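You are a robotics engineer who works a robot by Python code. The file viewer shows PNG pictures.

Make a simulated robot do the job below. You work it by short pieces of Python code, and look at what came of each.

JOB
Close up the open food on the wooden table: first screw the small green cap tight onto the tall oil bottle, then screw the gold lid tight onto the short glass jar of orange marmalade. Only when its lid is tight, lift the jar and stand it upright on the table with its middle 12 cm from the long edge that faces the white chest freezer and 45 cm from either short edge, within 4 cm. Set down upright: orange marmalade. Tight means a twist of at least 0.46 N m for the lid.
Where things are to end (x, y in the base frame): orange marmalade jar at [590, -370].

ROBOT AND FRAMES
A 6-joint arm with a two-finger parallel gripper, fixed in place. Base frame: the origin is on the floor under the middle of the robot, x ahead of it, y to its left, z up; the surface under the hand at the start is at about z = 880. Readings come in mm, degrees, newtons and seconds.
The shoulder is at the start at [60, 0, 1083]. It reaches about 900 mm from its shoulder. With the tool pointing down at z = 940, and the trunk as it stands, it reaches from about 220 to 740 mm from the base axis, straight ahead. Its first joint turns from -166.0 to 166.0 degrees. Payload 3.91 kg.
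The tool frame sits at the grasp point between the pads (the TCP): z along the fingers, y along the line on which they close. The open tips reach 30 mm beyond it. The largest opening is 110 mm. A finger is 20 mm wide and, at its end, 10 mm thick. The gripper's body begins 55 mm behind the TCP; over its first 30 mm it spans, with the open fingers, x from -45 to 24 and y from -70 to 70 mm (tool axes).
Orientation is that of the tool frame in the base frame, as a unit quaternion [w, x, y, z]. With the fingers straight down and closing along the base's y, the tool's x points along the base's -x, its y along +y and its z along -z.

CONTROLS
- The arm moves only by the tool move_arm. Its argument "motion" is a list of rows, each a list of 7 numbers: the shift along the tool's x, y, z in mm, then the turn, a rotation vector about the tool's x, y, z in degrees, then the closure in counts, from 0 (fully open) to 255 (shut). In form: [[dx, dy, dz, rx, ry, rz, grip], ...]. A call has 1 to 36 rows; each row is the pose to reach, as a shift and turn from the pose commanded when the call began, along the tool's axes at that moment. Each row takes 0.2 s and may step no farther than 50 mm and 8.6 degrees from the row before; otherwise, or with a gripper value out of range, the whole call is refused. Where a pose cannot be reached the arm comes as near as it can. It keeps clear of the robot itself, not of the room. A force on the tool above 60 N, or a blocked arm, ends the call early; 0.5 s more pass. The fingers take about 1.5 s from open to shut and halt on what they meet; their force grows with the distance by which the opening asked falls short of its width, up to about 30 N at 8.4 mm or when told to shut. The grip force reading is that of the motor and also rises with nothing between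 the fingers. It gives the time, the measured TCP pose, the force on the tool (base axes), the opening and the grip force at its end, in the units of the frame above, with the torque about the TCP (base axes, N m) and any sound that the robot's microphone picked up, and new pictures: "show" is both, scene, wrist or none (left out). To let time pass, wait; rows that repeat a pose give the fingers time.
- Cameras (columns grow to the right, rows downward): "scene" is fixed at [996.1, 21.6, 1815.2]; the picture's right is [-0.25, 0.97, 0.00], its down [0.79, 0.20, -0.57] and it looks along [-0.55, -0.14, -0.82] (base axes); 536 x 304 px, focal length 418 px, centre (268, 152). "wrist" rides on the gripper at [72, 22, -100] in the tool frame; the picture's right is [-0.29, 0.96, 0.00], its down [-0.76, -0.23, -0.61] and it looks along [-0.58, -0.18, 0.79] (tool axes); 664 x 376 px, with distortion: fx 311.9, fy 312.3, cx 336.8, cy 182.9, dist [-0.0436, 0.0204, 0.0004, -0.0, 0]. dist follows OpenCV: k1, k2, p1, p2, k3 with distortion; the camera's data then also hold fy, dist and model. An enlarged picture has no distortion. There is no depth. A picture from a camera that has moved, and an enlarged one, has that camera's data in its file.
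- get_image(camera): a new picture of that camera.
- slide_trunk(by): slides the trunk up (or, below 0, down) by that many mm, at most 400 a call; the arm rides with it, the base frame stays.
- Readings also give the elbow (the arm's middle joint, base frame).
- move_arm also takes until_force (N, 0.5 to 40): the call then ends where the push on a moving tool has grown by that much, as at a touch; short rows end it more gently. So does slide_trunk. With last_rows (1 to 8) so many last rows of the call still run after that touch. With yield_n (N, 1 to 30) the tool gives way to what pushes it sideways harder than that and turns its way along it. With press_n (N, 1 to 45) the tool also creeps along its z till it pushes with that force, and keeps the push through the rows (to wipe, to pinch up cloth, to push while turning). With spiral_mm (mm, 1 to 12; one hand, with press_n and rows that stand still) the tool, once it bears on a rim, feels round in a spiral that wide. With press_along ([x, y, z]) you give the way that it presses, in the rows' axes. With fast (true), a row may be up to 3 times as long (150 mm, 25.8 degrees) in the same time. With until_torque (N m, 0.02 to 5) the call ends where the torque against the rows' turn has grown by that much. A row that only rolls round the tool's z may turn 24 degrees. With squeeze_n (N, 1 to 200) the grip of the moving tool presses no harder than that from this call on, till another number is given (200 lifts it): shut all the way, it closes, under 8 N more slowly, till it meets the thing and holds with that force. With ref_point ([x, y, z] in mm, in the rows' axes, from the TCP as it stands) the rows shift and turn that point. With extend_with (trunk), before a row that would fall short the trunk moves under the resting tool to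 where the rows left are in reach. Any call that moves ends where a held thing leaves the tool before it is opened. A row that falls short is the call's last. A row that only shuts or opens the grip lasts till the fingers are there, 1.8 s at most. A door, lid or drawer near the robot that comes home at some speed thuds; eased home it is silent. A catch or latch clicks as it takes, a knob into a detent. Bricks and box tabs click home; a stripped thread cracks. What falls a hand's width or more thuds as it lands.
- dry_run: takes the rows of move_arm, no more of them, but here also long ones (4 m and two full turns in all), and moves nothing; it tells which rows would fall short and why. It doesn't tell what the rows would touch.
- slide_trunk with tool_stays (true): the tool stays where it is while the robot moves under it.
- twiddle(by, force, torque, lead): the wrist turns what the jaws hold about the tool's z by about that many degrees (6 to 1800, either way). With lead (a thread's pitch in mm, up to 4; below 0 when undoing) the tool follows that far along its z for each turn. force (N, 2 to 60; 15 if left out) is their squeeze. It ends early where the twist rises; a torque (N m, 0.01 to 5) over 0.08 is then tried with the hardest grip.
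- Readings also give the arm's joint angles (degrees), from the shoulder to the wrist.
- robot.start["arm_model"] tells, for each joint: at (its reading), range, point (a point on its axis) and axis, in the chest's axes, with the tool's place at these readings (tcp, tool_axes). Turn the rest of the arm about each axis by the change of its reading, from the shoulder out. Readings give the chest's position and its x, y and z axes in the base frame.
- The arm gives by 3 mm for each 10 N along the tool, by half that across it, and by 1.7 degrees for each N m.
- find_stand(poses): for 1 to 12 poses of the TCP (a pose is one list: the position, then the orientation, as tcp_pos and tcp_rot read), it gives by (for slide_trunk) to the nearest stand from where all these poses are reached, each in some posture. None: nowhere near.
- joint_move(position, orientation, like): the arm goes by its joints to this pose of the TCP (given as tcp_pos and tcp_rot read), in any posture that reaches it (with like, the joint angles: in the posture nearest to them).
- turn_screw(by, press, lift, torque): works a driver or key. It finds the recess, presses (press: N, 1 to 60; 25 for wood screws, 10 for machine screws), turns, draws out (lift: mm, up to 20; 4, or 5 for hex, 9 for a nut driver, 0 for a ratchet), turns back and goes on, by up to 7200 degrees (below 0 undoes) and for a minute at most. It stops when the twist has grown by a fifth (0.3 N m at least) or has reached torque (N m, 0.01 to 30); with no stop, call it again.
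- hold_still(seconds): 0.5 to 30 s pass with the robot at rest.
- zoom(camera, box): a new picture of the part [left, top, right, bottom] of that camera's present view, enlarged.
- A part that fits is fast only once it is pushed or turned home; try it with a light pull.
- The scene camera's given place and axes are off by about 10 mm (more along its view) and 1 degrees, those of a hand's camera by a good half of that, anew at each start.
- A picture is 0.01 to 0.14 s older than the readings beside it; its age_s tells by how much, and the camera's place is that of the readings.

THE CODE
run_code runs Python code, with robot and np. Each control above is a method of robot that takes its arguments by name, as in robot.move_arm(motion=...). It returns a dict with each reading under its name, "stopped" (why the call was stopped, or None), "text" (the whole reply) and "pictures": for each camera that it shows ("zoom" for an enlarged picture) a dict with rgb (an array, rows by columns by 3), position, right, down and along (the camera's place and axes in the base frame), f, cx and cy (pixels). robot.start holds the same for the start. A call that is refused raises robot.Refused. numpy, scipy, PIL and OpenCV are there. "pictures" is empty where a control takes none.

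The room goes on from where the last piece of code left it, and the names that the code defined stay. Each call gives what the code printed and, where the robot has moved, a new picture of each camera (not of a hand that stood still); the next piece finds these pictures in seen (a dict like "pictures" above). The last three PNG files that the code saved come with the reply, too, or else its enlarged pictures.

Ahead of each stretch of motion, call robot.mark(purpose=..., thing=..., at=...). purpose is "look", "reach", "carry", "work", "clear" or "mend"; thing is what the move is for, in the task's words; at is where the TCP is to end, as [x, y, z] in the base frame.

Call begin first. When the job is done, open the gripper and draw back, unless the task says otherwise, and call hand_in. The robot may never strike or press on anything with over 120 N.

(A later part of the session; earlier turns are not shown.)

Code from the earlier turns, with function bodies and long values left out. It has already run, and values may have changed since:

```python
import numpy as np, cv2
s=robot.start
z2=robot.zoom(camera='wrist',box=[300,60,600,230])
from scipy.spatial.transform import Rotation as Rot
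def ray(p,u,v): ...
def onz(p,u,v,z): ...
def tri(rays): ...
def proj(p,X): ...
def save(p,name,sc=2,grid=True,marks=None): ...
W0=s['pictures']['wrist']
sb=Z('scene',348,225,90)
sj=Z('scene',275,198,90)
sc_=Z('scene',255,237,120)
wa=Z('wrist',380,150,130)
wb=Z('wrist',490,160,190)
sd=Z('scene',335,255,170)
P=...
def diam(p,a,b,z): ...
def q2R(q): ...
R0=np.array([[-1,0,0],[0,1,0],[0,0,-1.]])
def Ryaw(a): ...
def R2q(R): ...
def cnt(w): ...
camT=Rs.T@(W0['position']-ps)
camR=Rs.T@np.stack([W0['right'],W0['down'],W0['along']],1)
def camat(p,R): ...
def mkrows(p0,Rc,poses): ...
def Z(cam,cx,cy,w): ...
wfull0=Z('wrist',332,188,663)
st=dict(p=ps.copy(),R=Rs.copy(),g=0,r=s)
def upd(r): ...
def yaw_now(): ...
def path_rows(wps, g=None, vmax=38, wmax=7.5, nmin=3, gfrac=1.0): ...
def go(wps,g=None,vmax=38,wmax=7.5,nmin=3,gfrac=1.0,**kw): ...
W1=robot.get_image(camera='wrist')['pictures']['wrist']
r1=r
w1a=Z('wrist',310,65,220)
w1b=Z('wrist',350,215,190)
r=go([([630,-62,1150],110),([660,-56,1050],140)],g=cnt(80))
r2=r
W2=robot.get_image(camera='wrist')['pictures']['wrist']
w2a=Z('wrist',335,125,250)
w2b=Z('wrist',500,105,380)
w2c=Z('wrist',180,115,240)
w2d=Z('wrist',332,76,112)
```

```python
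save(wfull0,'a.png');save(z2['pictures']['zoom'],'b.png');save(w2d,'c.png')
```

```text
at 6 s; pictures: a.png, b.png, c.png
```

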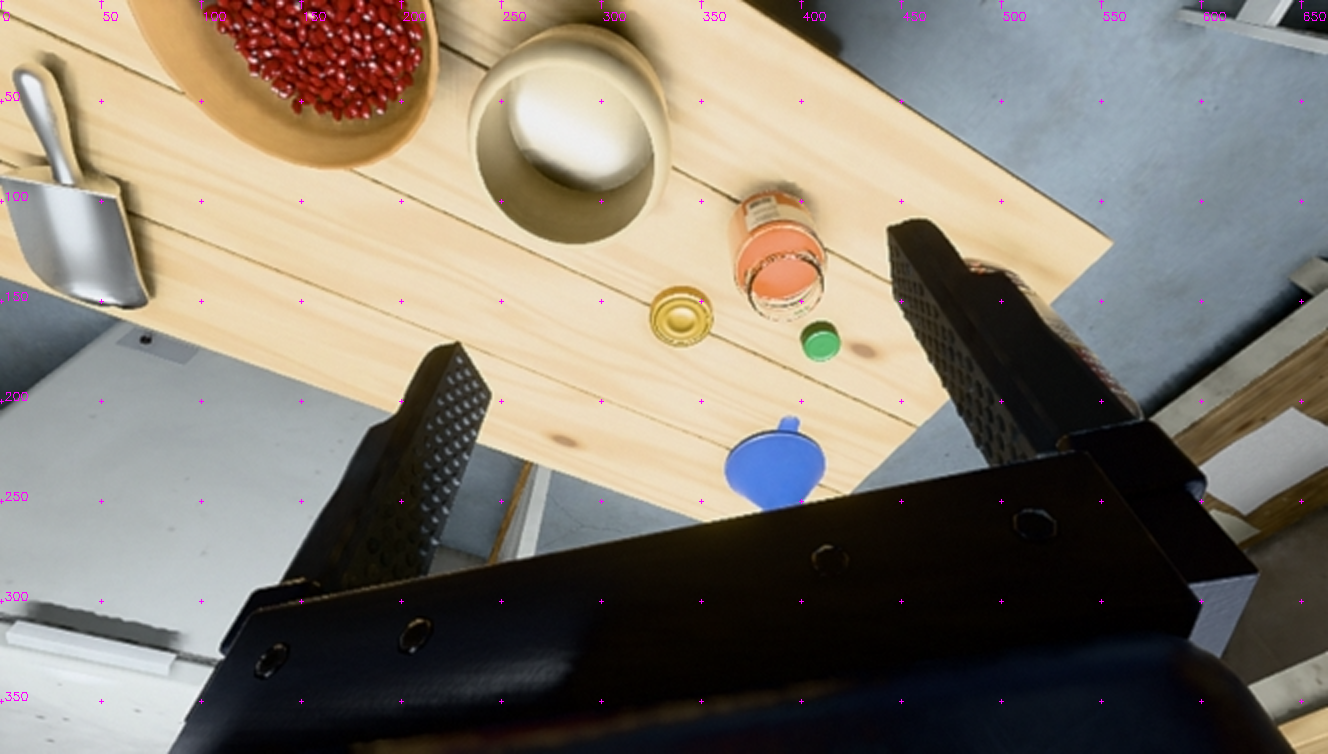

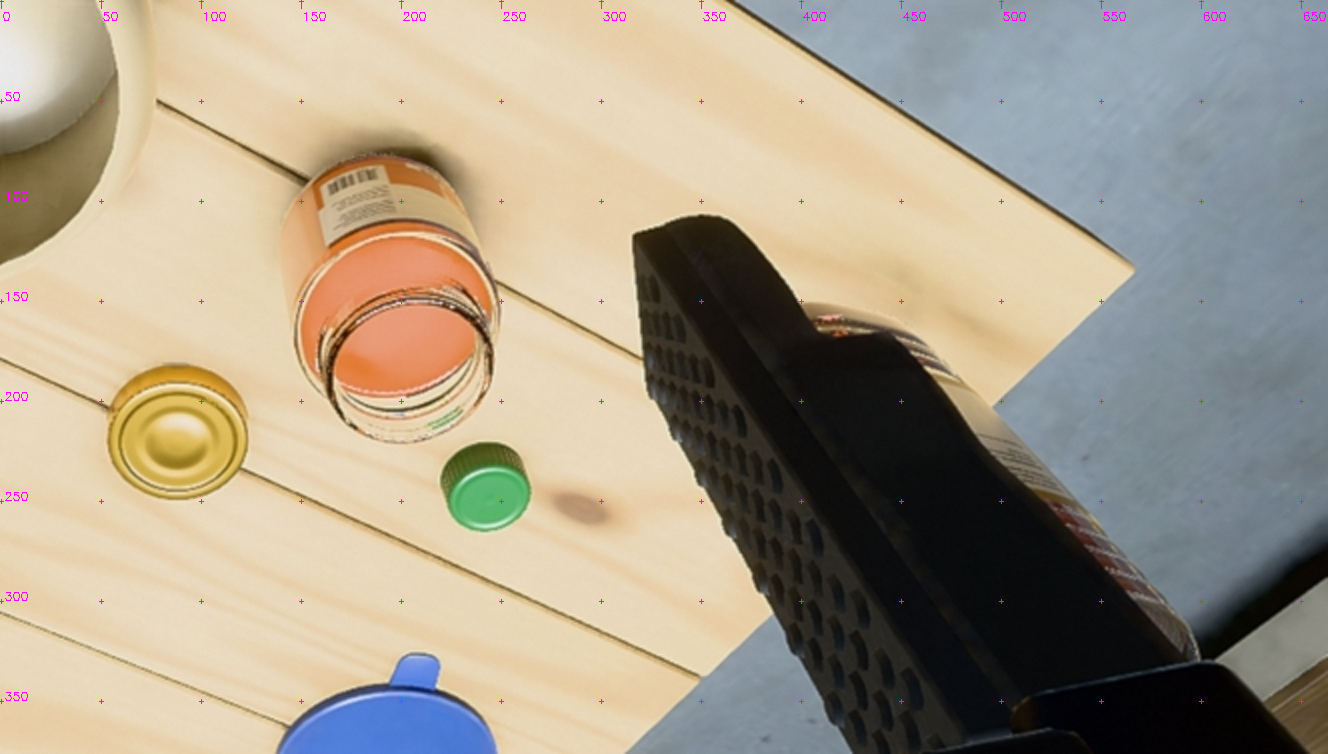

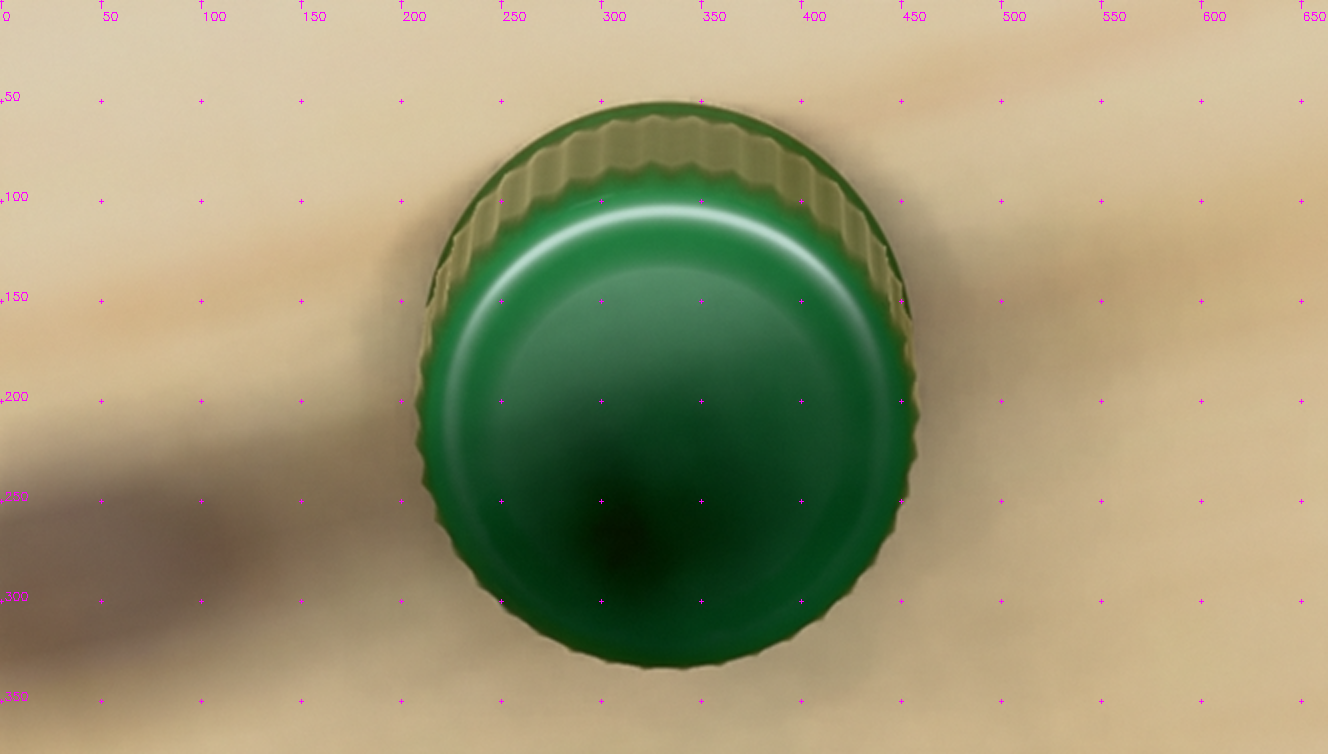

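```python
from scipy.optimize import least_squares
zz2=z2['pictures']['zoom']
def isscene(p): return abs(p['position'][2]-1815.2)<.5
def corr(p,x):
    A=np.stack([p['right'],p['down'],p['along']],1)
    B=A@Rot.from_rotvec(x[3:6],degrees=True).as_matrix()
    c=dict(p);c.update(position=np.array(p['position'])+A@x[:3],right=B[:,0],down=B[:,1],along=B[:,2]);return c
OBS={'cap':[(sc_,345,229,.3),(wa,496.5,301,.3),(w1a,287.5,266,.3),(w2d,333,213,.3)],
'lid':[(sc_,155,64.5,.4),(wa,131,235,.4)],
'jar':[(sj,272.5,84,.4),(wa,402,151.5,.5),(w1a,440,62,1.0)],
'knot':[(sd,114,211,.7),(wa,602,312,.7),(w1a,310,340,.7),(w2a,188,106,.7)],
'corner':[(sd,438,220,.7),(wb,566,50,.7),(w1b,550.5,52.5,.7)],
'g2':[(zz2,350,338,.5),(w1b,75.5,53,.5),(w2c,197,46,.5)]}
ONT=['knot','corner','g2']
FING=[(wb,s,171.5,24,1,1),(wb,s,184,150,-1,1),(wfull0,s,228,170.5,1,-1),(wfull0,s,245,196.5,-1,-1),(w2a,r2,533,177.5,1,1),(w2a,r2,121,288.5,1,-1),(w2a,r2,160.5,362,-1,-1)]
for r_,W in ((s,W0),(r1,W1),(r2,W2)):
    R=q2R(r_['tcp_rot']);print(R.T@(W['position']-r_['tcp_pos']),R.T@W['along'])
def vkey(p): return tuple(np.round(p['position']).astype(int))
def BA(usef=True):
    names=list(OBS);views=sorted({vkey(o[0]) for v in OBS.values() for o in v if not isscene(o[0])})
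    X0=np.concatenate([np.zeros(12),[885,10,30,0]]+[tri([ray(*o[:3]) for o in OBS[n]])[0] for n in names]+[np.zeros(6*len(views))])
    nb=16+3*len(names)
    def res(x,v=False):
        o=[x[:3]/5,x[3:6]/.6,x[6:9]/12,x[9:12]/1.0,[(x[13]-10)/1,(x[14]-30)/.7,x[15]/.7]]
        for i in range(len(views)): o+= [x[nb+6*i:nb+6*i+3]/.3,x[nb+6*i+3:nb+6*i+6]/.1]
        for i,n in enumerate(names):
            X=x[16+3*i:19+3*i]
            if n in ONT:o.append([(X[2]-x[12]+(0 if n.startswith('knot') else 1))/.7])
            for p,u,vv,sg in OBS[n]:
                if isscene(p):c=corr(p,x[6:12])
                else:
                    k=views.index(vkey(p));c=corr(corr(p,x[nb+6*k:nb+6*k+6]),x[:6])
                e=(proj(c,X)[0]-[u,vv])/p['f']*((X-c['position'])@c['along'])
                if v:print(n,np.round(e,2),end='; ')
                o.append(e/sg)
        for p,r_,u,vv,sx,sy in FING:
            X=np.array(r_['tcp_pos'])+q2R(r_['tcp_rot'])@[sx*x[13],sy*(r_['width']/2+x[15]),x[14]]
            c=corr(p,x[:6]);e=(proj(c,X)[0]-[u,vv])/p['f']*((X-c['position'])@c['along'])
            if v:print('f',np.round(e,2),end='; ')
            if usef:o.append(e/.5)
        return np.concatenate(o)
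    sol=least_squares(res,X0);x=sol.x;res(x,True)
    sd_=np.sqrt(np.diag(np.linalg.inv(sol.jac.T@sol.jac)))
    print('\ncost',sol.cost,'\nw',np.round(x[:6],2),np.round(sd_[:6],2),'\ns',np.round(x[6:12],2),'\nT..',np.round(x[12:16],2),np.round(sd_[12],2))
    for i,n in enumerate(names):print(n,np.round(x[16+3*i:19+3*i],1),np.round(sd_[16+3*i:19+3*i],1))
    return x
np.set_printoptions(suppress=True)
BA(False);xb=BA(True)
```

```text
[ 72.8999412   21.5001176  -99.94120029] [-0.58448593 -0.17282814  0.79273027]
[ 71.82836987  21.34658732 -99.18315629] [-0.58136542 -0.17717707  0.79407943]
[  70.98357128   21.14607654 -101.03081735] [-0.58300929 -0.17822264  0.79264131]
cap [0.02 0.01]; cap [-0.02  0.04]; cap [-0.05 -0.15]; cap [-0.11  0.1 ]; lid [0.12 0.03]; lid [-0.11  0.05]; jar [-0.02  0.01]; jar [0.09 0.02]; jar [-0.   -0.29]; knot [-0.42 -0.02]; knot [ 0.1 -0.3]; knot [0.27 1.28]; knot [ 0.87 -0.5 ]; corner [ 0.   -0.16]; corner [ 0.01 -0.27]; corner [-0.31  0.24]; g2 [0.08 0.1 ]; g2 [ 0.18 -0.32]; g2 [-0.17 -0.06]; f [-0.09 -1.89]; f [-0.25 -2.3 ]; f [ 1.19 -1.98]; f [ 1.49 -0.95]; f [ 0.46 -4.18]; f [ 1.22 -4.34]; f [ 1.92 -3.61]; 
cost 8.129071014006662 
w [-0.84 -4.25 -7.8   0.21  0.4   0.23] [1.8  3.45 3.82 0.22 0.27 0.3 ] 
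s [-1.17  7.51 20.02 -0.45  0.24 -0.62] 
T.. [883.49  10.    30.    -0.  ] 5.59
cap [659.2 -50.1 900.2] [1.1 1.  5.5]
lid [ 596.3 -169.7  895.6] [1.4 1.2 5.6]
jar [536.6 -75.3 983.7] [0.8 0.7 5.3]
knot [688.4 -11.  883.4] [1.3 1.3 5.6]
corner [635.3 209.8 882.5] [1.7 2.  5.6]
g2 [809.7  34.7 882.6] [2.2 2.  5.6]
cap [-0.01  0.03]; cap [-0.1  0. ]; cap [-0.07 -0.12]; cap [-0.15  0.19]; lid [0.13 0.04]; lid [-0.12  0.05]; jar [ 0.04 -0.  ]; jar [-0.07  0.  ]; jar [-0.07  0.09]; knot [-0.42  0.05]; knot [ 0.12 -0.34]; knot [0.3  1.25]; knot [ 0.88 -0.55]; corner [-0.04 -0.27]; corner [ 0.21 -0.09]; corner [-0.36  0.13]; g2 [0.25 0.19]; g2 [ 0.23 -0.43]; g2 [-0.13 -0.2 ]; f [-0.02  1.04]; f [-0.23 -0.14]; f [-0.07  1.18]; f [-0.22  1.43]; f [ 0.31 -1.2 ]; f [ 0.09 -1.19]; f [ 0.38 -1.24]; 
cost 28.056405226218423 
w [ 0.52 -7.37 -5.73  0.09  0.22  0.15] [0.5  0.63 1.64 0.16 0.15 0.17] 
s [ 0.64  8.63 22.82 -0.49  0.13 -0.5 ] 
T.. [879.97   9.39  29.91   0.04] 2.17
cap [659.2 -50.7 896.8] [0.6 0.7 1.8]
lid [ 596.3 -170.2  892.6] [0.9 0.8 2. ]
jar [536.4 -75.5 980.3] [0.7 0.6 1.6]
knot [688.4 -11.6 880. ] [0.8 0.9 2.1]
corner [635.4 209.2 878.8] [1.2 1.5 2.2]
g2 [810.1  34.2 879.1] [1.4 1.2 2.3]
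at 6 s; pictures: none, as the robot has not moved
```

```python
HIST=[(s,W0),(r1,W1),(r2,W2)]
def refit_mount():
    global camT,camR
    camT=np.mean([q2R(r_['tcp_rot']).T@(W['position']-r_['tcp_pos']) for r_,W in HIST]+[[72,22,-100]]*6,0)
    camR=Rot.from_matrix([q2R(r_['tcp_rot']).T@np.stack([W['right'],W['down'],W['along']],1) for r_,W in HIST]).mean().as_matrix()
refit_mount()
def tcp_of(W):
    R=Rot.from_matrix(np.stack([W['right'],W['down'],W['along']],1)@camR.T).as_matrix()
    return W['position']-R@camT,R
def fixF():
    global FING
    FING=[(p,dict(tcp_pos=tcp_of(p)[0],tcp_rot=R2q(tcp_of(p)[1]),width=r_['width']),u,v,a,b) for p,r_,u,v,a,b in FING]
fixF();xb=BA(True)
def C(p): return corr(p,xb[6:12] if isscene(p) else xb[:6])
print('cap dia',diam(C(w2d),(207.5,207),(459,207),895), [tcp_of(W)[0] for _,W in HIST])
st['p'],st['R']=tcp_of(W2)
cap=xb[16:19]
r=go([([cap[0],cap[1],965],140),([cap[0],cap[1],914.5],140)],g=cnt(54),vmax=28,gfrac=.8)
def look(name='a.png'):
    W=robot.get_image(camera='wrist')['pictures']['wrist']
    HIST.append((st['r'],W));refit_mount()
    st['p'],st['R']=tcp_of(W);print('tcp by cam',np.round(st['p'],1),np.round(Rot.from_matrix(st['R']@R0.T).as_euler('ZYX',degrees=True),2))
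    return W
r3=r;W3=look()
w3a=Z('wrist',337,150,200);save(w3a,'a.png',marks=[proj(C(w3a),cap)])
```

```text
cap [-0.01  0.03]; cap [-0.12  0.02]; cap [-0.05 -0.14]; cap [-0.17  0.2 ]; lid [0.11 0.03]; lid [-0.11  0.04]; jar [0.05 0.01]; jar [-0.1   0.03]; jar [0.03 0.07]; knot [-0.4   0.05]; knot [ 0.1  -0.34]; knot [0.31 1.24]; knot [ 0.87 -0.56]; corner [-0.04 -0.3 ]; corner [ 0.23 -0.07]; corner [-0.37  0.13]; g2 [0.25 0.16]; g2 [ 0.21 -0.42]; g2 [-0.13 -0.2 ]; f [0.21 0.03]; f [ 0.02 -0.75]; f [ 0.13 -0.04]; f [0.17 0.56]; f [-0.18  0.13]; f [-0.23 -0.18]; f [0.15 0.12]; 
cost 11.898868732577467 
w [-0.09 -7.12 -5.68  0.08  0.35 -0.03] [0.49 0.63 1.64 0.16 0.15 0.17] 
s [ 1.66  8.97 22.51 -0.48  0.05 -0.67] 
T.. [880.08   9.58  29.92  -0.18] 2.17
cap [659.3 -50.2 896.9] [0.6 0.7 1.8]
lid [ 596.8 -170.   892.8] [0.9 0.8 2. ]
jar [536.6 -75.5 980.4] [0.7 0.6 1.6]
knot [688.4 -11.  880.1] [0.8 0.9 2.1]
corner [634.6 209.6 878.9] [1.2 1.5 2.2]
g2 [809.9  35.2 879.2] [1.4 1.2 2.3]
cap dia 35.42163849158591 [array([ 380.65987982, -115.37174158, 1263.675786  ]), array([ 560.67612392,  -68.21412478, 1234.65209374]), array([ 659.62370545,  -55.07335743, 1050.97582152])]
t 8.3 pos [658.2, -52.3, 915.4] ypr [139.87  -0.11   0.04] F [0.0, -0.7, -0.2] M [0.0, 0.01, 0.04] w 54.1 gf 0.1 j [5.0, 61.1, 0.0, 53.1, 0.1, 65.7, -144.9] stop None
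tcp by cam [657.7 -51.3 913.5] [139.82  -0.03  -0.09]
at 8 s; pictures: scene, wrist, a.png
```

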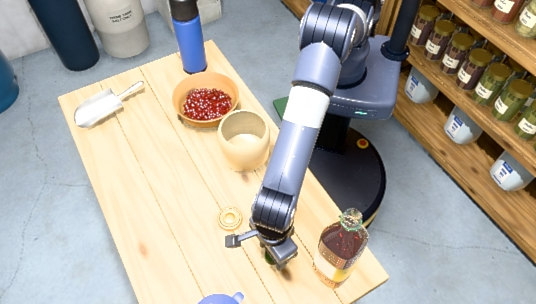

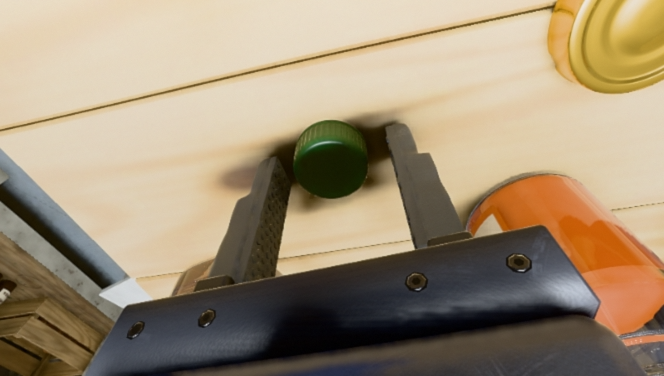

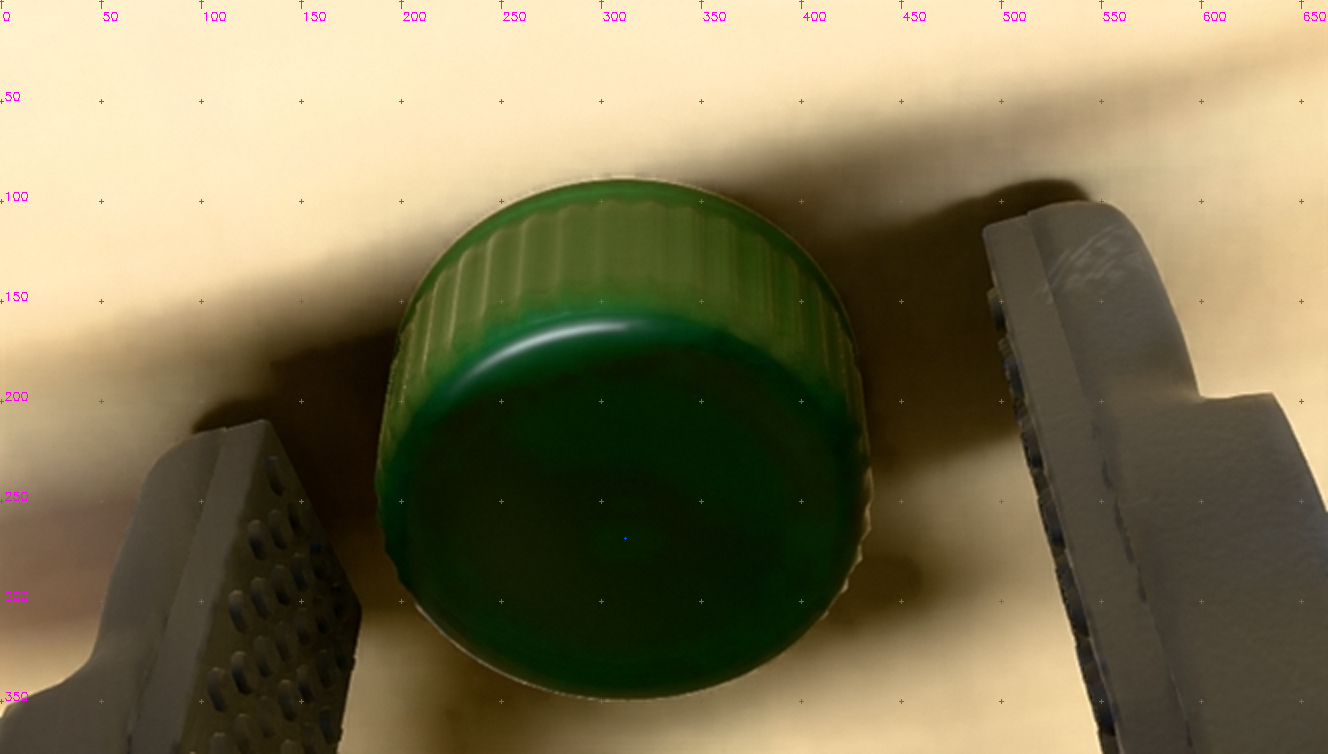

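```python
OBS['cap'].append((w3a,312,268,.3))
FING+= [(w3a,r3,491,114,1,1),(w3a,r3,132.5,209,1,-1),(w3a,r3,180,303,-1,-1)];fixF()
w3l=Z('wrist',590,50,200)
d=st['R'].T@(np.array([cap[0],cap[1],914.0])-st['p']);print(d)
r=upd(robot.move_arm(motion=[[*map(float,d),0,0,0,cnt(48)],[*map(float,d),0,0,0,255]]));st['g']=255
W4=look();r4=r
w4a=Z('wrist',337,150,200);save(w4a,'a.png',marks=[proj(C(w4a),cap)])
```

```text
[ 0.55407001 -1.85203801 -0.4474941 ]
t 8.9 pos [659.6, -50.5, 914.9] ypr [139.87  -0.11   0.04] F [-0.2, 0.0, -0.4] M [0.0, -0.03, -0.01] w 35.2 gf 29.9 j [4.9, 61.5, 0.0, 52.2, 0.0, 66.3, -144.7] stop None
tcp by cam [660.2 -51.5 915.1] [139.9   -0.     0.12]
at 9 s; pictures: scene, wrist, a.png
```

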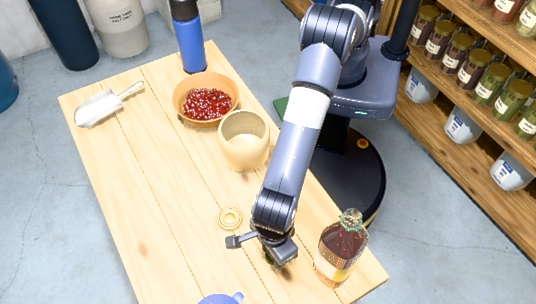

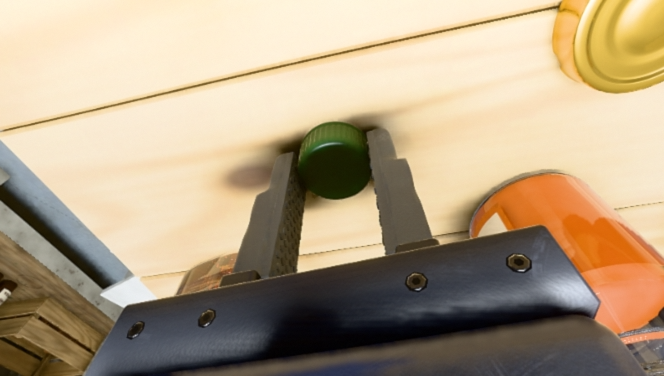

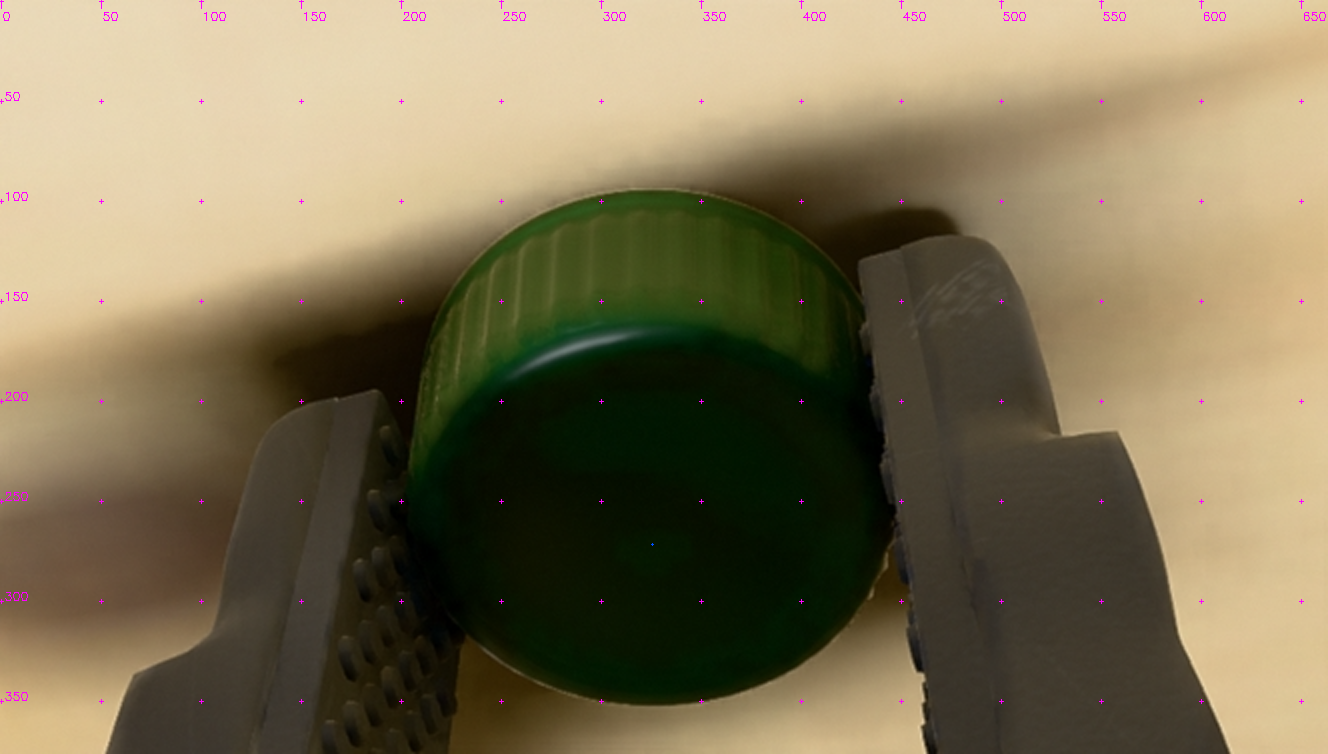

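```python
FING+= [(w4a,r4,429,130,1,1),(w4a,r4,188,194,1,-1)];fixF()
xb=BA(True)
ring=tri([ray(C(p),u,v) for p,u,v in P['ring']]);print(ring)
def circ(c,r,n=90): 
    a=np.linspace(0,2*np.pi,n,endpoint=False);return np.array(c)+r*np.stack([np.cos(a),np.sin(a),0*a],1)
def fitcirc(obs,x0,fixr=None):
    def res(x):
        r=x[3] if fixr is None else fixr
        return [np.linalg.norm(onz(C(p),u,v,x[2])[:2]-x[:2])-r for p,L in obs for u,v in L]
    so=least_squares(res,x0);return np.round(so.x,2),np.round(so.fun,2)
print(fitcirc([(sb,[(225.5,125),(232,98),(240,160),(265,177),(290,181),(320,173),(342,150),(348,130)]),(w1b,[(367,340),(385,323),(405,315),(425,313),(450,316),(465,323)])],[650,80,1130,17]))
for z in (1130,1135,1140,1145,1150):print(z,onz(C(sb),297,98,z),diam(C(sb),(244,95),(350,101),z))
for p,y in [([655,-15,1215],160),([655,-5,1215],165),([655,-25,1215],160)]:
    print(p,y,proj(C(camat(p,Ryaw(y))),[650,85,1142]))
```

```text
cap [-0.03  0.03]; cap [-0.15 -0.  ]; cap [-0.05 -0.12]; cap [-0.17  0.21]; cap [-0.01  0.01]; lid [0.11 0.03]; lid [-0.11  0.04]; jar [0.07 0.  ]; jar [-0.16  0.02]; jar [0.03 0.23]; knot [-0.4   0.07]; knot [ 0.11 -0.34]; knot [0.32 1.24]; knot [ 0.9  -0.58]; corner [-0.02 -0.33]; corner [ 0.3  -0.01]; corner [-0.41  0.04]; g2 [0.3  0.19]; g2 [ 0.21 -0.45]; g2 [-0.1  -0.24]; f [ 0.27 -0.05]; f [ 0.1  -0.91]; f [ 0.17 -0.09]; f [0.17 0.44]; f [0.03 0.01]; f [-0.37 -0.19]; f [-0.    0.03]; f [-0.06  0.01]; f [0.01 0.02]; f [0.02 0.4 ]; f [-0.45  0.19]; f [ 0.46 -0.05]; 
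cost 14.034778331731113 
w [ 0.14 -6.9  -7.38  0.02  0.29 -0.01] [0.43 0.56 1.34 0.13 0.14 0.15] 
s [ 1.63  8.25 20.33 -0.47  0.04 -0.62] 
T.. [880.99   9.63  29.96   0.42] 1.7
cap [659.5 -50.5 897.9] [0.5 0.6 1.3]
lid [ 596.8 -170.4  893.8] [0.8 0.7 1.6]
jar [536.5 -75.7 981.4] [0.6 0.6 1.4]
knot [688.7 -11.3 881. ] [0.6 0.8 1.6]
corner [634.9 209.6 879.8] [1.1 1.3 1.7]
g2 [810.5  34.9 880.2] [1.  1.1 1.8]
(array([ 653.75800438,   85.02226148, 1133.6664867 ]), [np.float64(0.3282676589984861), np.float64(0.32826765899835625)])
(array([ 652.68,   84.61, 1133.15,   17.43]), array([ 0.08, -0.28,  0.61,  0.44, -0.13, -0.55, -0.29,  0.5 , -0.42,
       -0.17,  0.08, -0.06,  0.12,  0.05]))
1130 [ 641.42381897   86.75890429 1130.        ] 30.982936583887536
1135 [ 644.05663752   86.27078509 1135.        ] 30.749566259298447
1140 [ 646.68945606   85.7826659  1140.        ] 30.51619593470933
1145 [ 649.3222746   85.2945467 1145.       ] 30.282825610120277
1150 [ 651.95509314   84.80642751 1150.        ] 30.049455285531174
[655, -15, 1215] 160 [[230.60344546 199.58949648]]
[655, -5, 1215] 165 [[231.57228591 186.51351085]]
[655, -25, 1215] 160 [[221.64697343 205.68603982]]
at 9 s; pictures: none, as the robot has not moved
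```

```python
robot.mark(purpose='carry',thing='small green cap',at=[653,85,1180])
st['p']=np.array([659.8,-51,914.9])
r=go([([660,-50,1040],142),([657,-18,1222],163)],vmax=40)
W5=look();r5=r
u,v=proj(C(W5),[652.7,84.6,1148])[0]
w5a=Z('wrist',u,v,130);save(w5a,'a.png',marks=[proj(C(w5a),circ([652.7,84.6,1151],15)),proj(C(w5a),circ([652.7,84.6,1133.2],17.4))])
w5b=Z('wrist',337,150,200);save(w5b,'b.png')
```

```text
t 11.3 pos [655.6, -17.3, 1221.3] ypr [162.98   0.21  -0.15] F [0.1, 0.4, 0.1] M [-0.01, 0.01, -0.02] w 35.2 gf 30.2 j [1.8, 52.6, 0.0, 15.2, 0.1, 111.8, -164.7] stop None
tcp by cam [ 655.8  -18.  1220.5] [163.01   0.3   -0.18]
at 11 s; pictures: scene, wrist, a.png, b.png
```

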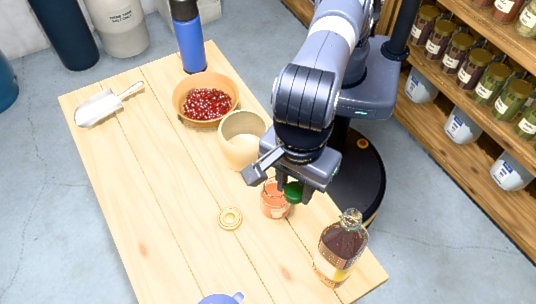

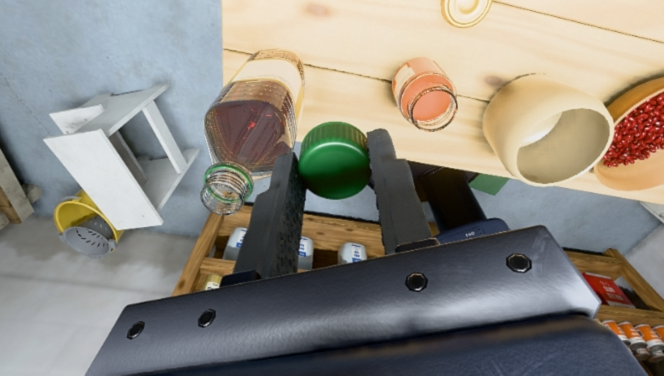

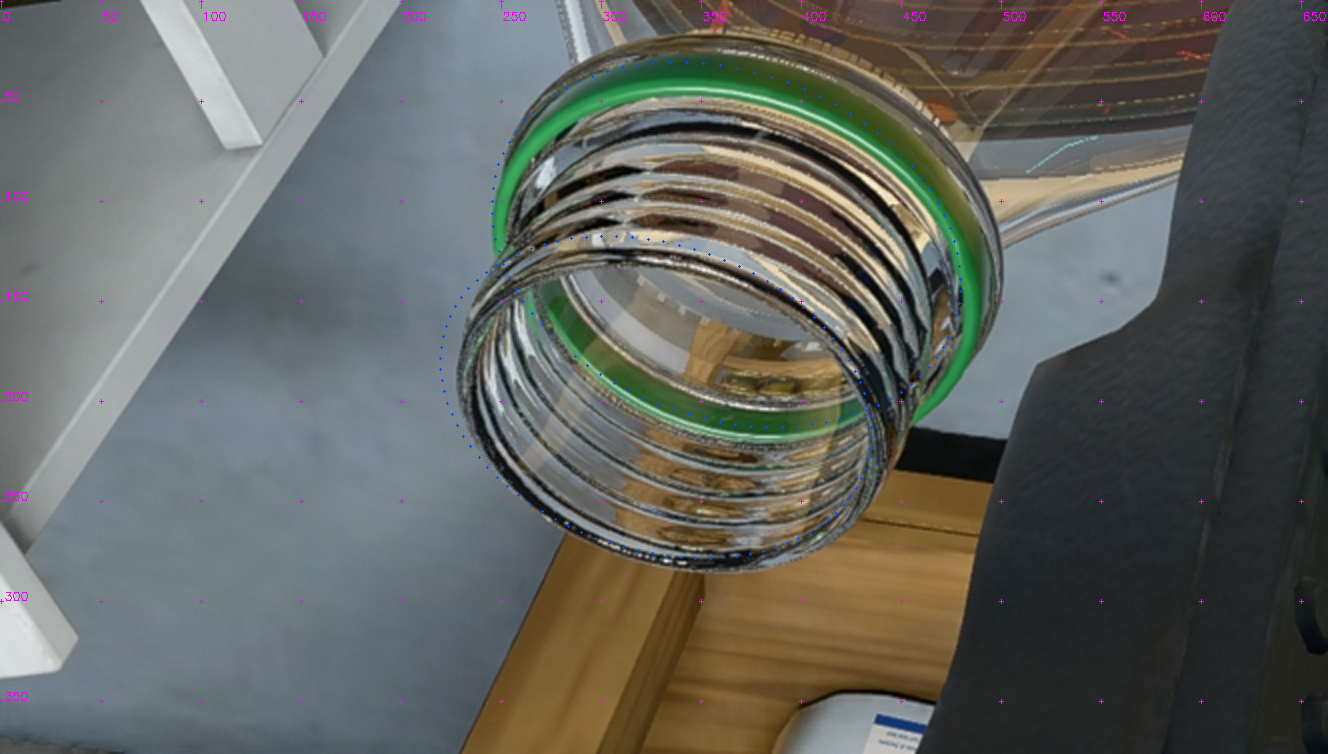

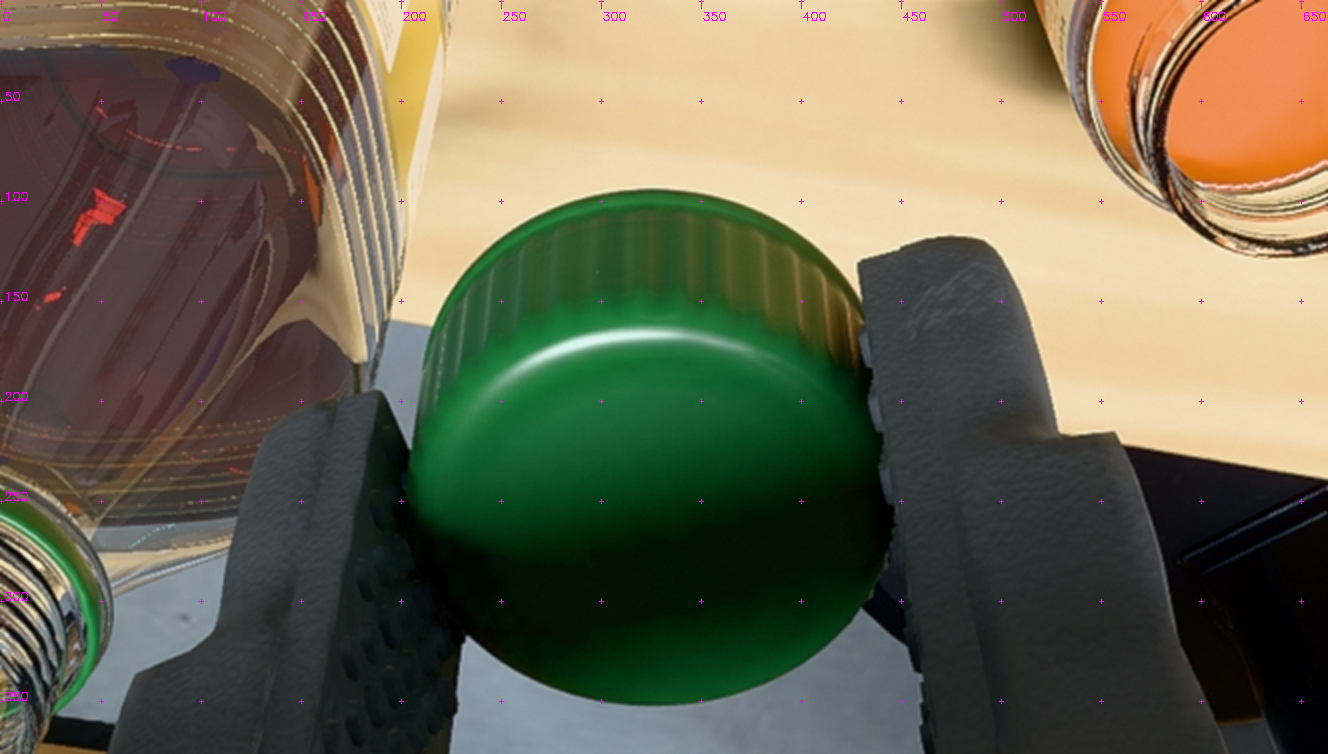

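```python
mouth_w=[(235,185),(243,160),(270,137),(310,128),(360,136),(400,157),(430,190),(440,222),(428,258),(400,275),(365,281),(320,277),(275,255),(245,222)]
mouth_s=[(246,98),(255,70),(275,56),(295,53),(325,62),(342,82),(348,105),(340,130),(320,143),(300,146),(272,138),(254,120)]
print(fitcirc([(sb,mouth_s),(w5a,mouth_w)],[650,80,1150,15]))
print(fitcirc([(sb,[(225.5,125),(232,98),(240,160),(265,177),(290,181),(320,173),(342,150),(348,130)]),(w5a,[(250,105),(265,72),(300,50),(345,44),(400,55),(450,87),(478,125),(486,160),(470,200),(420,216),(380,219)])],[650,80,1130,17]))
print('cap in tool',tcp_of(W4)[1].T@(onz(C(w4a),327,273,897.9)-tcp_of(W4)[0]))
w5j=Z('wrist',428,97,150);save(w5j,'a.png',marks=[proj(C(w5j),circ([536.5,-75.7,981.4],26))])
w5l=Z('wrist',440,50,180)
g5=Z('scene',295,185,110);save(g5,'b.png',marks=[proj(C(g5),circ(st['p']+[0,0,-34],17.6))])
```

```text
(array([ 651.45,   85.04, 1150.17,   14.51]), array([ 0.42, -0.41, -0.76, -0.79, -0.42, -0.68, -0.39,  0.35,  0.57,
        0.87,  1.15,  0.76, -0.65, -0.76, -0.74, -0.63, -0.51, -0.33,
       -0.01,  0.4 ,  0.92,  0.74,  0.48,  0.61,  0.18, -0.36]))
(array([ 651.87,   84.67, 1134.17,   17.56]), array([ 0.45, -0.6 ,  1.6 ,  1.61,  0.99,  0.19, -0.28, -0.  , -0.51,
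       -0.68, -0.92, -1.09, -0.93, -0.73, -0.16,  0.57,  1.3 , -0.37,
       -0.44]))
cap in tool [-1.36666703 -0.08886616 17.28936555]
at 11 s; pictures: a.png, b.png
```

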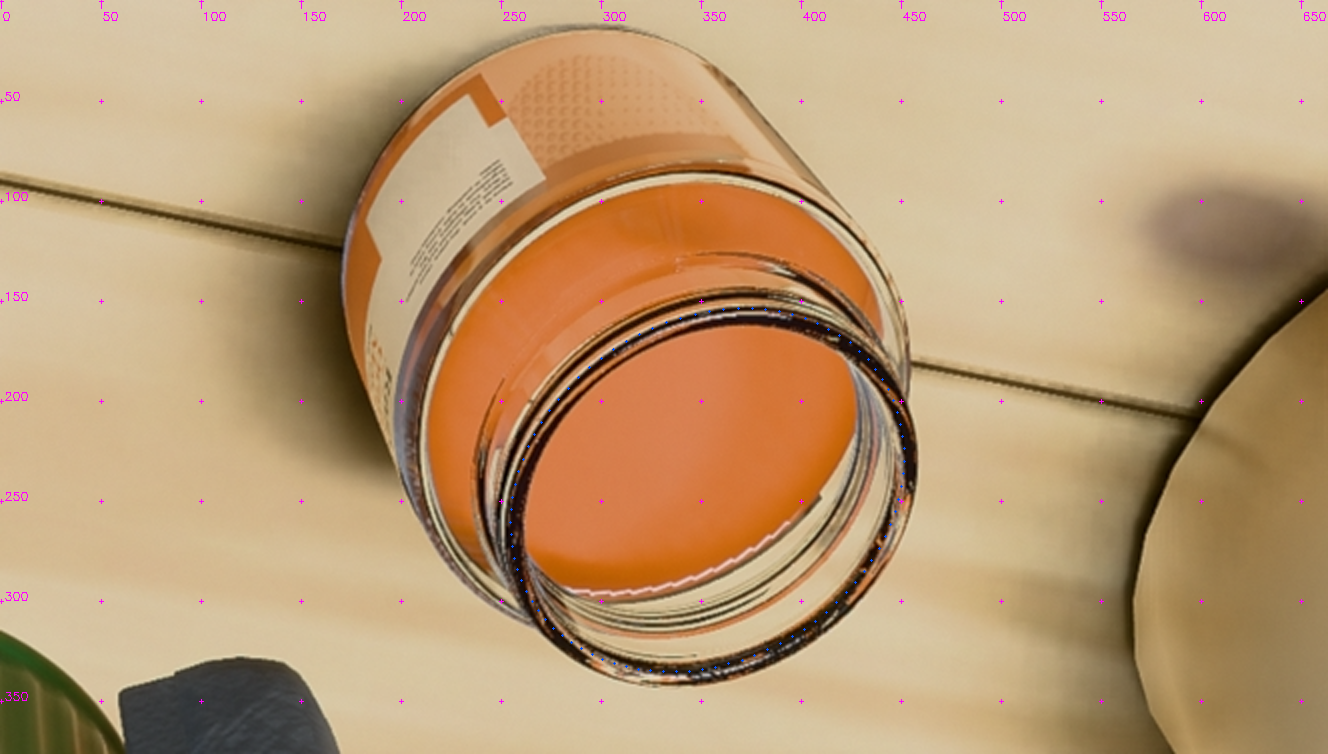

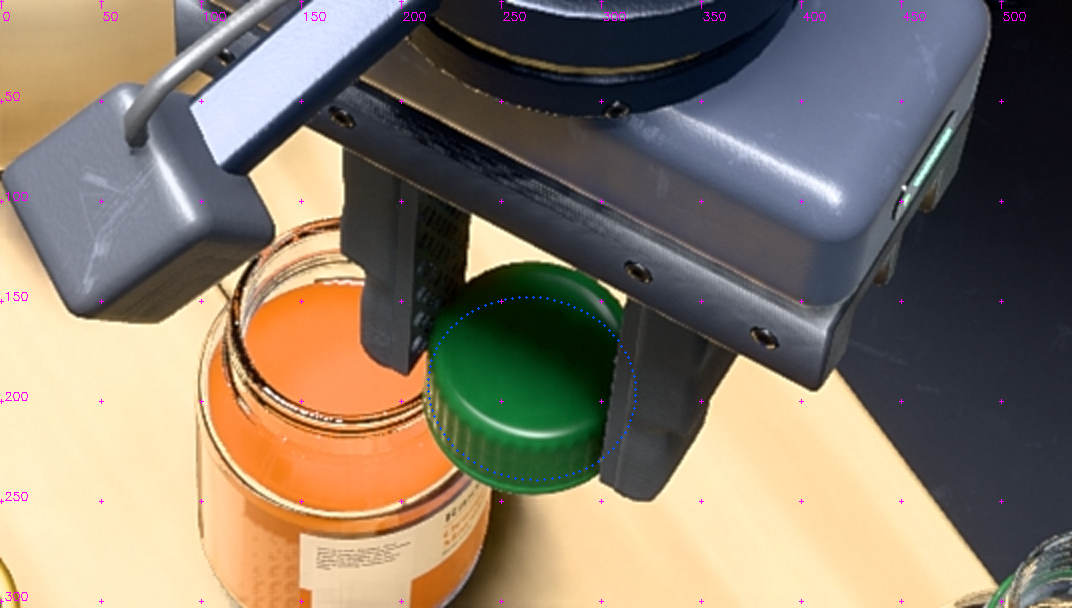

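```python
def avgpose():
    r_=st['r'];st['p']=(st['p']+np.array(r_['tcp_pos']))/2
    st['R']=Rot.from_matrix([st['R'],q2R(r_['tcp_rot'])]).mean().as_matrix()
avgpose()
r=go([([653,60,1208],169),([652.3,84.8,1192],172)],vmax=28)
W6=look();r6=r;avgpose()
mo=np.array([651.5,85,1150.2])
w6a=Z('wrist',337,140,170);save(w6a,'a.png',marks=[proj(C(w6a),circ(mo,14.5)),proj(C(w6a),circ(mo+[0,0,-16],17.5))])
g6=Z('scene',352,215,90);save(g6,'b.png',marks=[proj(C(g6),circ(st['p']+[0,0,-34],17.6))])
```

```text
t 12.9 pos [653.1, 84.9, 1190.7] ypr [172.09   0.1   -0.24] F [0.7, 0.2, -0.9] M [0.0, 0.04, -0.02] w 35.2 gf 29.7 j [-8.0, 51.1, 0.0, 22.9, 0.2, 105.7, -164.0] stop None
tcp by cam [ 652.    85.3 1192.3] [172.03   0.16  -0.14]
at 13 s; pictures: scene, wrist, a.png, b.png
```

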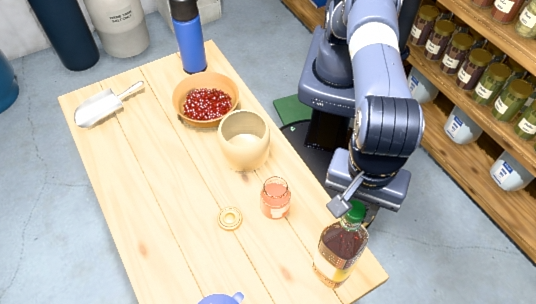

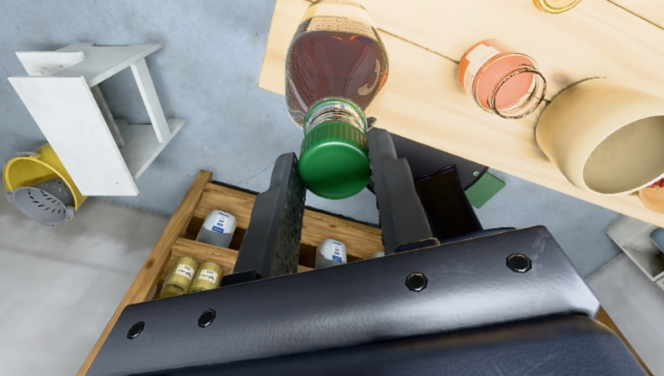

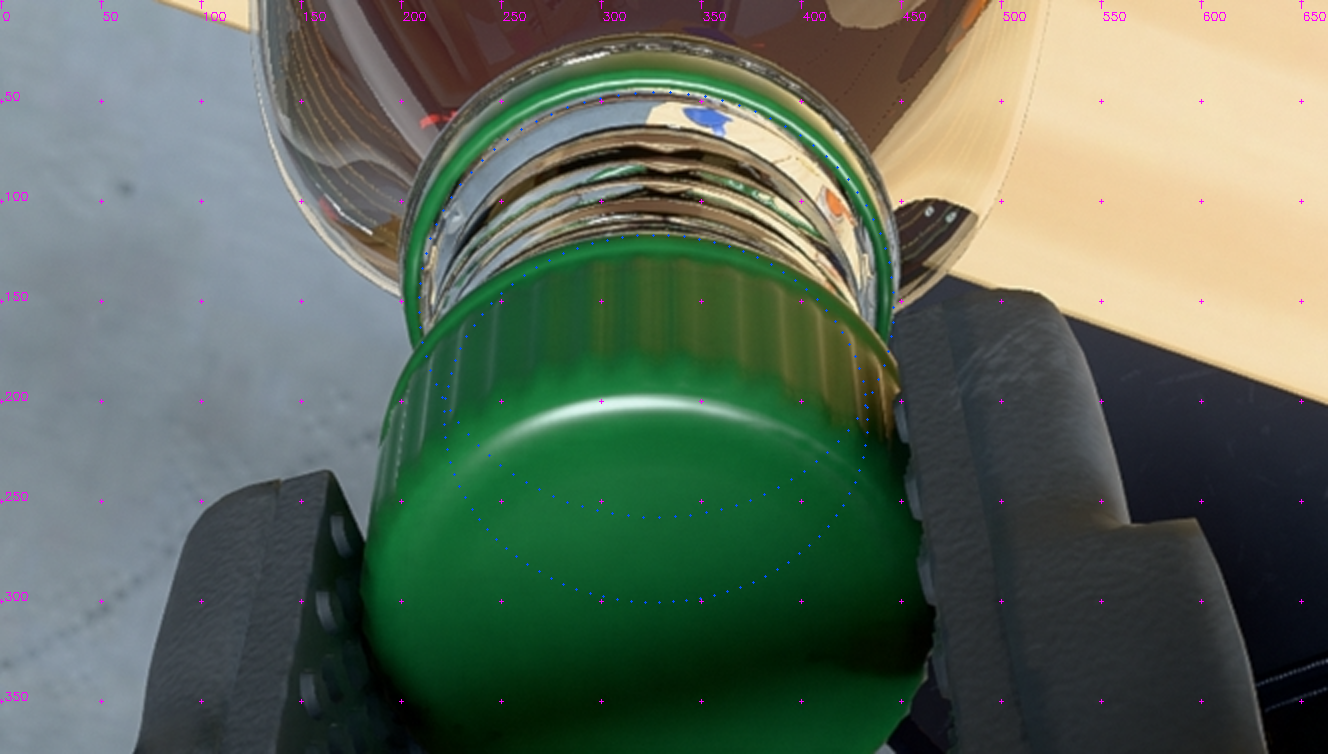

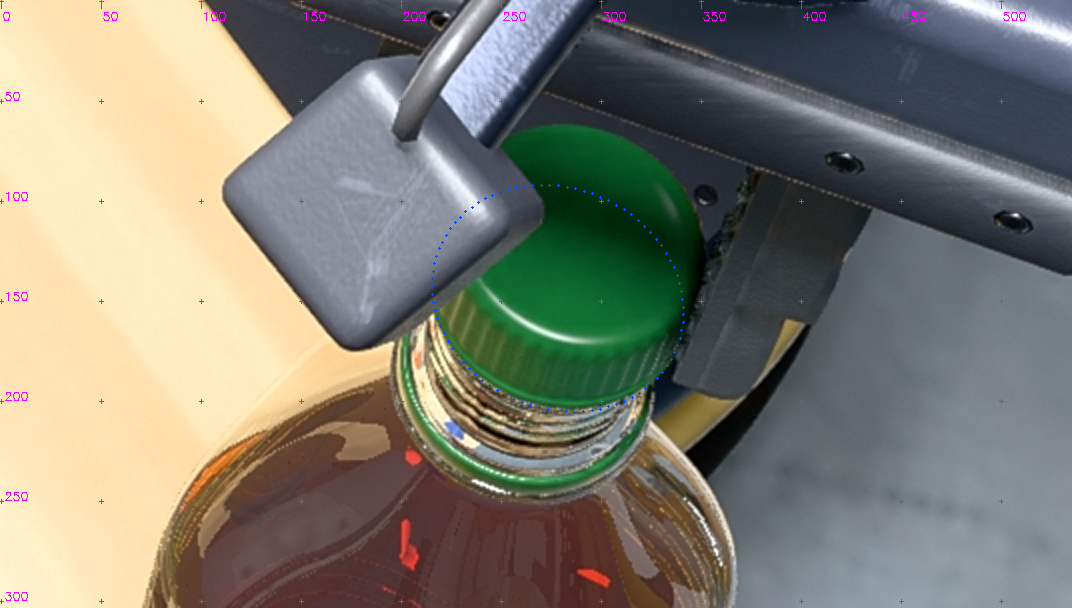

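```python
def fitz(p,L,z):
    Q=np.array([onz(C(p),u,v,z)[:2] for u,v in L])
    so=least_squares(lambda x:np.linalg.norm(Q-x[:2],axis=1)-x[2],[*Q.mean(0),17]);return np.round(so.x,2),round(so.fun.std(),2)
ringL=[(206,150),(210,117),(228,83),(260,55),(290,43),(322,39),(360,45),(395,63),(425,95),(440,130),(442,155)]
capL=[(190,215),(205,174),(235,143),(275,122),(325,115),(375,123),(415,146),(440,172)]
pc,Rc=tcp_of(W6)
for z in (1133,1134,1135,1136):print(z,fitz(w6a,ringL,z))
print('capbottom',fitz(w6a,capL,pc[2]-34.2),pc)
capL4=[(213,170),(225,145),(250,117),(285,99),(325,93),(365,99),(400,118),(425,143)]
print('on table',fitz(w4a,capL4,881),tcp_of(W4)[0])
print('scene ring',fitz(g6,[(200,185),(207,208),(228,232),(262,243),(295,236),(318,216)],1134))
print('scene cap',fitz(g6,[(217,160),(228,180),(250,197),(280,205),(310,199),(332,183)],1157.3))
```

```text
1133 (array([652.2 ,  85.43,  17.45]), np.float64(0.11))
1134 (array([652.67,  85.2 ,  17.34]), np.float64(0.11))
1135 (array([653.15,  84.98,  17.23]), np.float64(0.11))
1136 (array([653.62,  84.75,  17.12]), np.float64(0.11))
capbottom (array([652.7 ,  85.05,  17.68]), np.float64(0.04)) [ 651.98126691   85.26137516 1192.32180693]
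on table (array([660.54, -52.16,  17.62]), np.float64(0.07)) [660.22845157 -51.45474866 915.06295715]
scene ring (array([653.59,  84.3 ,  17.72]), np.float64(0.21))
scene cap (array([652.17,  84.55,  17.91]), np.float64(0.15))
at 13 s; pictures: none, as the robot has not moved
```

```python
r=upd(robot.move_arm(motion=[[0.2,0,z,0,0,0,255] for z in (3,6,8.5,10.5,12.5,14.5,16.5,18.5,20.5)],until_force=4))
print(r['text'])
W7=look();r7=r;avgpose()
w7a=Z('wrist',337,140,170);save(w7a,'a.png')
g7=Z('scene',348,225,90);save(g7,'b.png')
```

```text
t 15.1 pos [652.9, 83.6, 1176.7] ypr [172.09  -0.01  -0.11] F [-1.6, 0.2, 0.1] M [-0.03, 0.06, -0.01] w 35.2 gf 29.9 j [-8.0, 50.8, 0.0, 26.3, 0.1, 102.7, -164.0] stop stopped in row 9: the force on the tool changed by as much as was asked; the commanded pose now lies on the row's line, as far along as the tool got
t: 15.1
tcp_pos: [652.9, 83.6, 1176.7]
tcp_rot: [-0.001, 0.998, -0.069, 0.0]
contact_force: [-1.6, 0.2, 0.1]
moment: [-0.03, 0.06, -0.01]
width: 35.2
gripper_force: 29.9
joint angles: [-8.0, 50.8, 0.0, 26.3, 0.1, 102.7, -164.0]
elbow: [320.0, 36.4, 1337.7]
joints allow a turn about the tool's z of: [330.0, 0.0]
trunk travel left (down, up): [-523.0, 67.0]
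chest position: [0.9, 0.7, 1083.3]
chest axes: [[1.0, 0.0, -0.0011], [0.0, 1.0, -0.0006], [0.0011, 0.0006, 1.0]]
stopped in row 9: the force on the tool changed by as much as was asked; the commanded pose now lies on the row's line, as far along as the tool got
tcp by cam [ 652.9   84.2 1175.3] [172.07   0.02  -0.14]
at 15 s; pictures: scene, wrist, a.png, b.png
```

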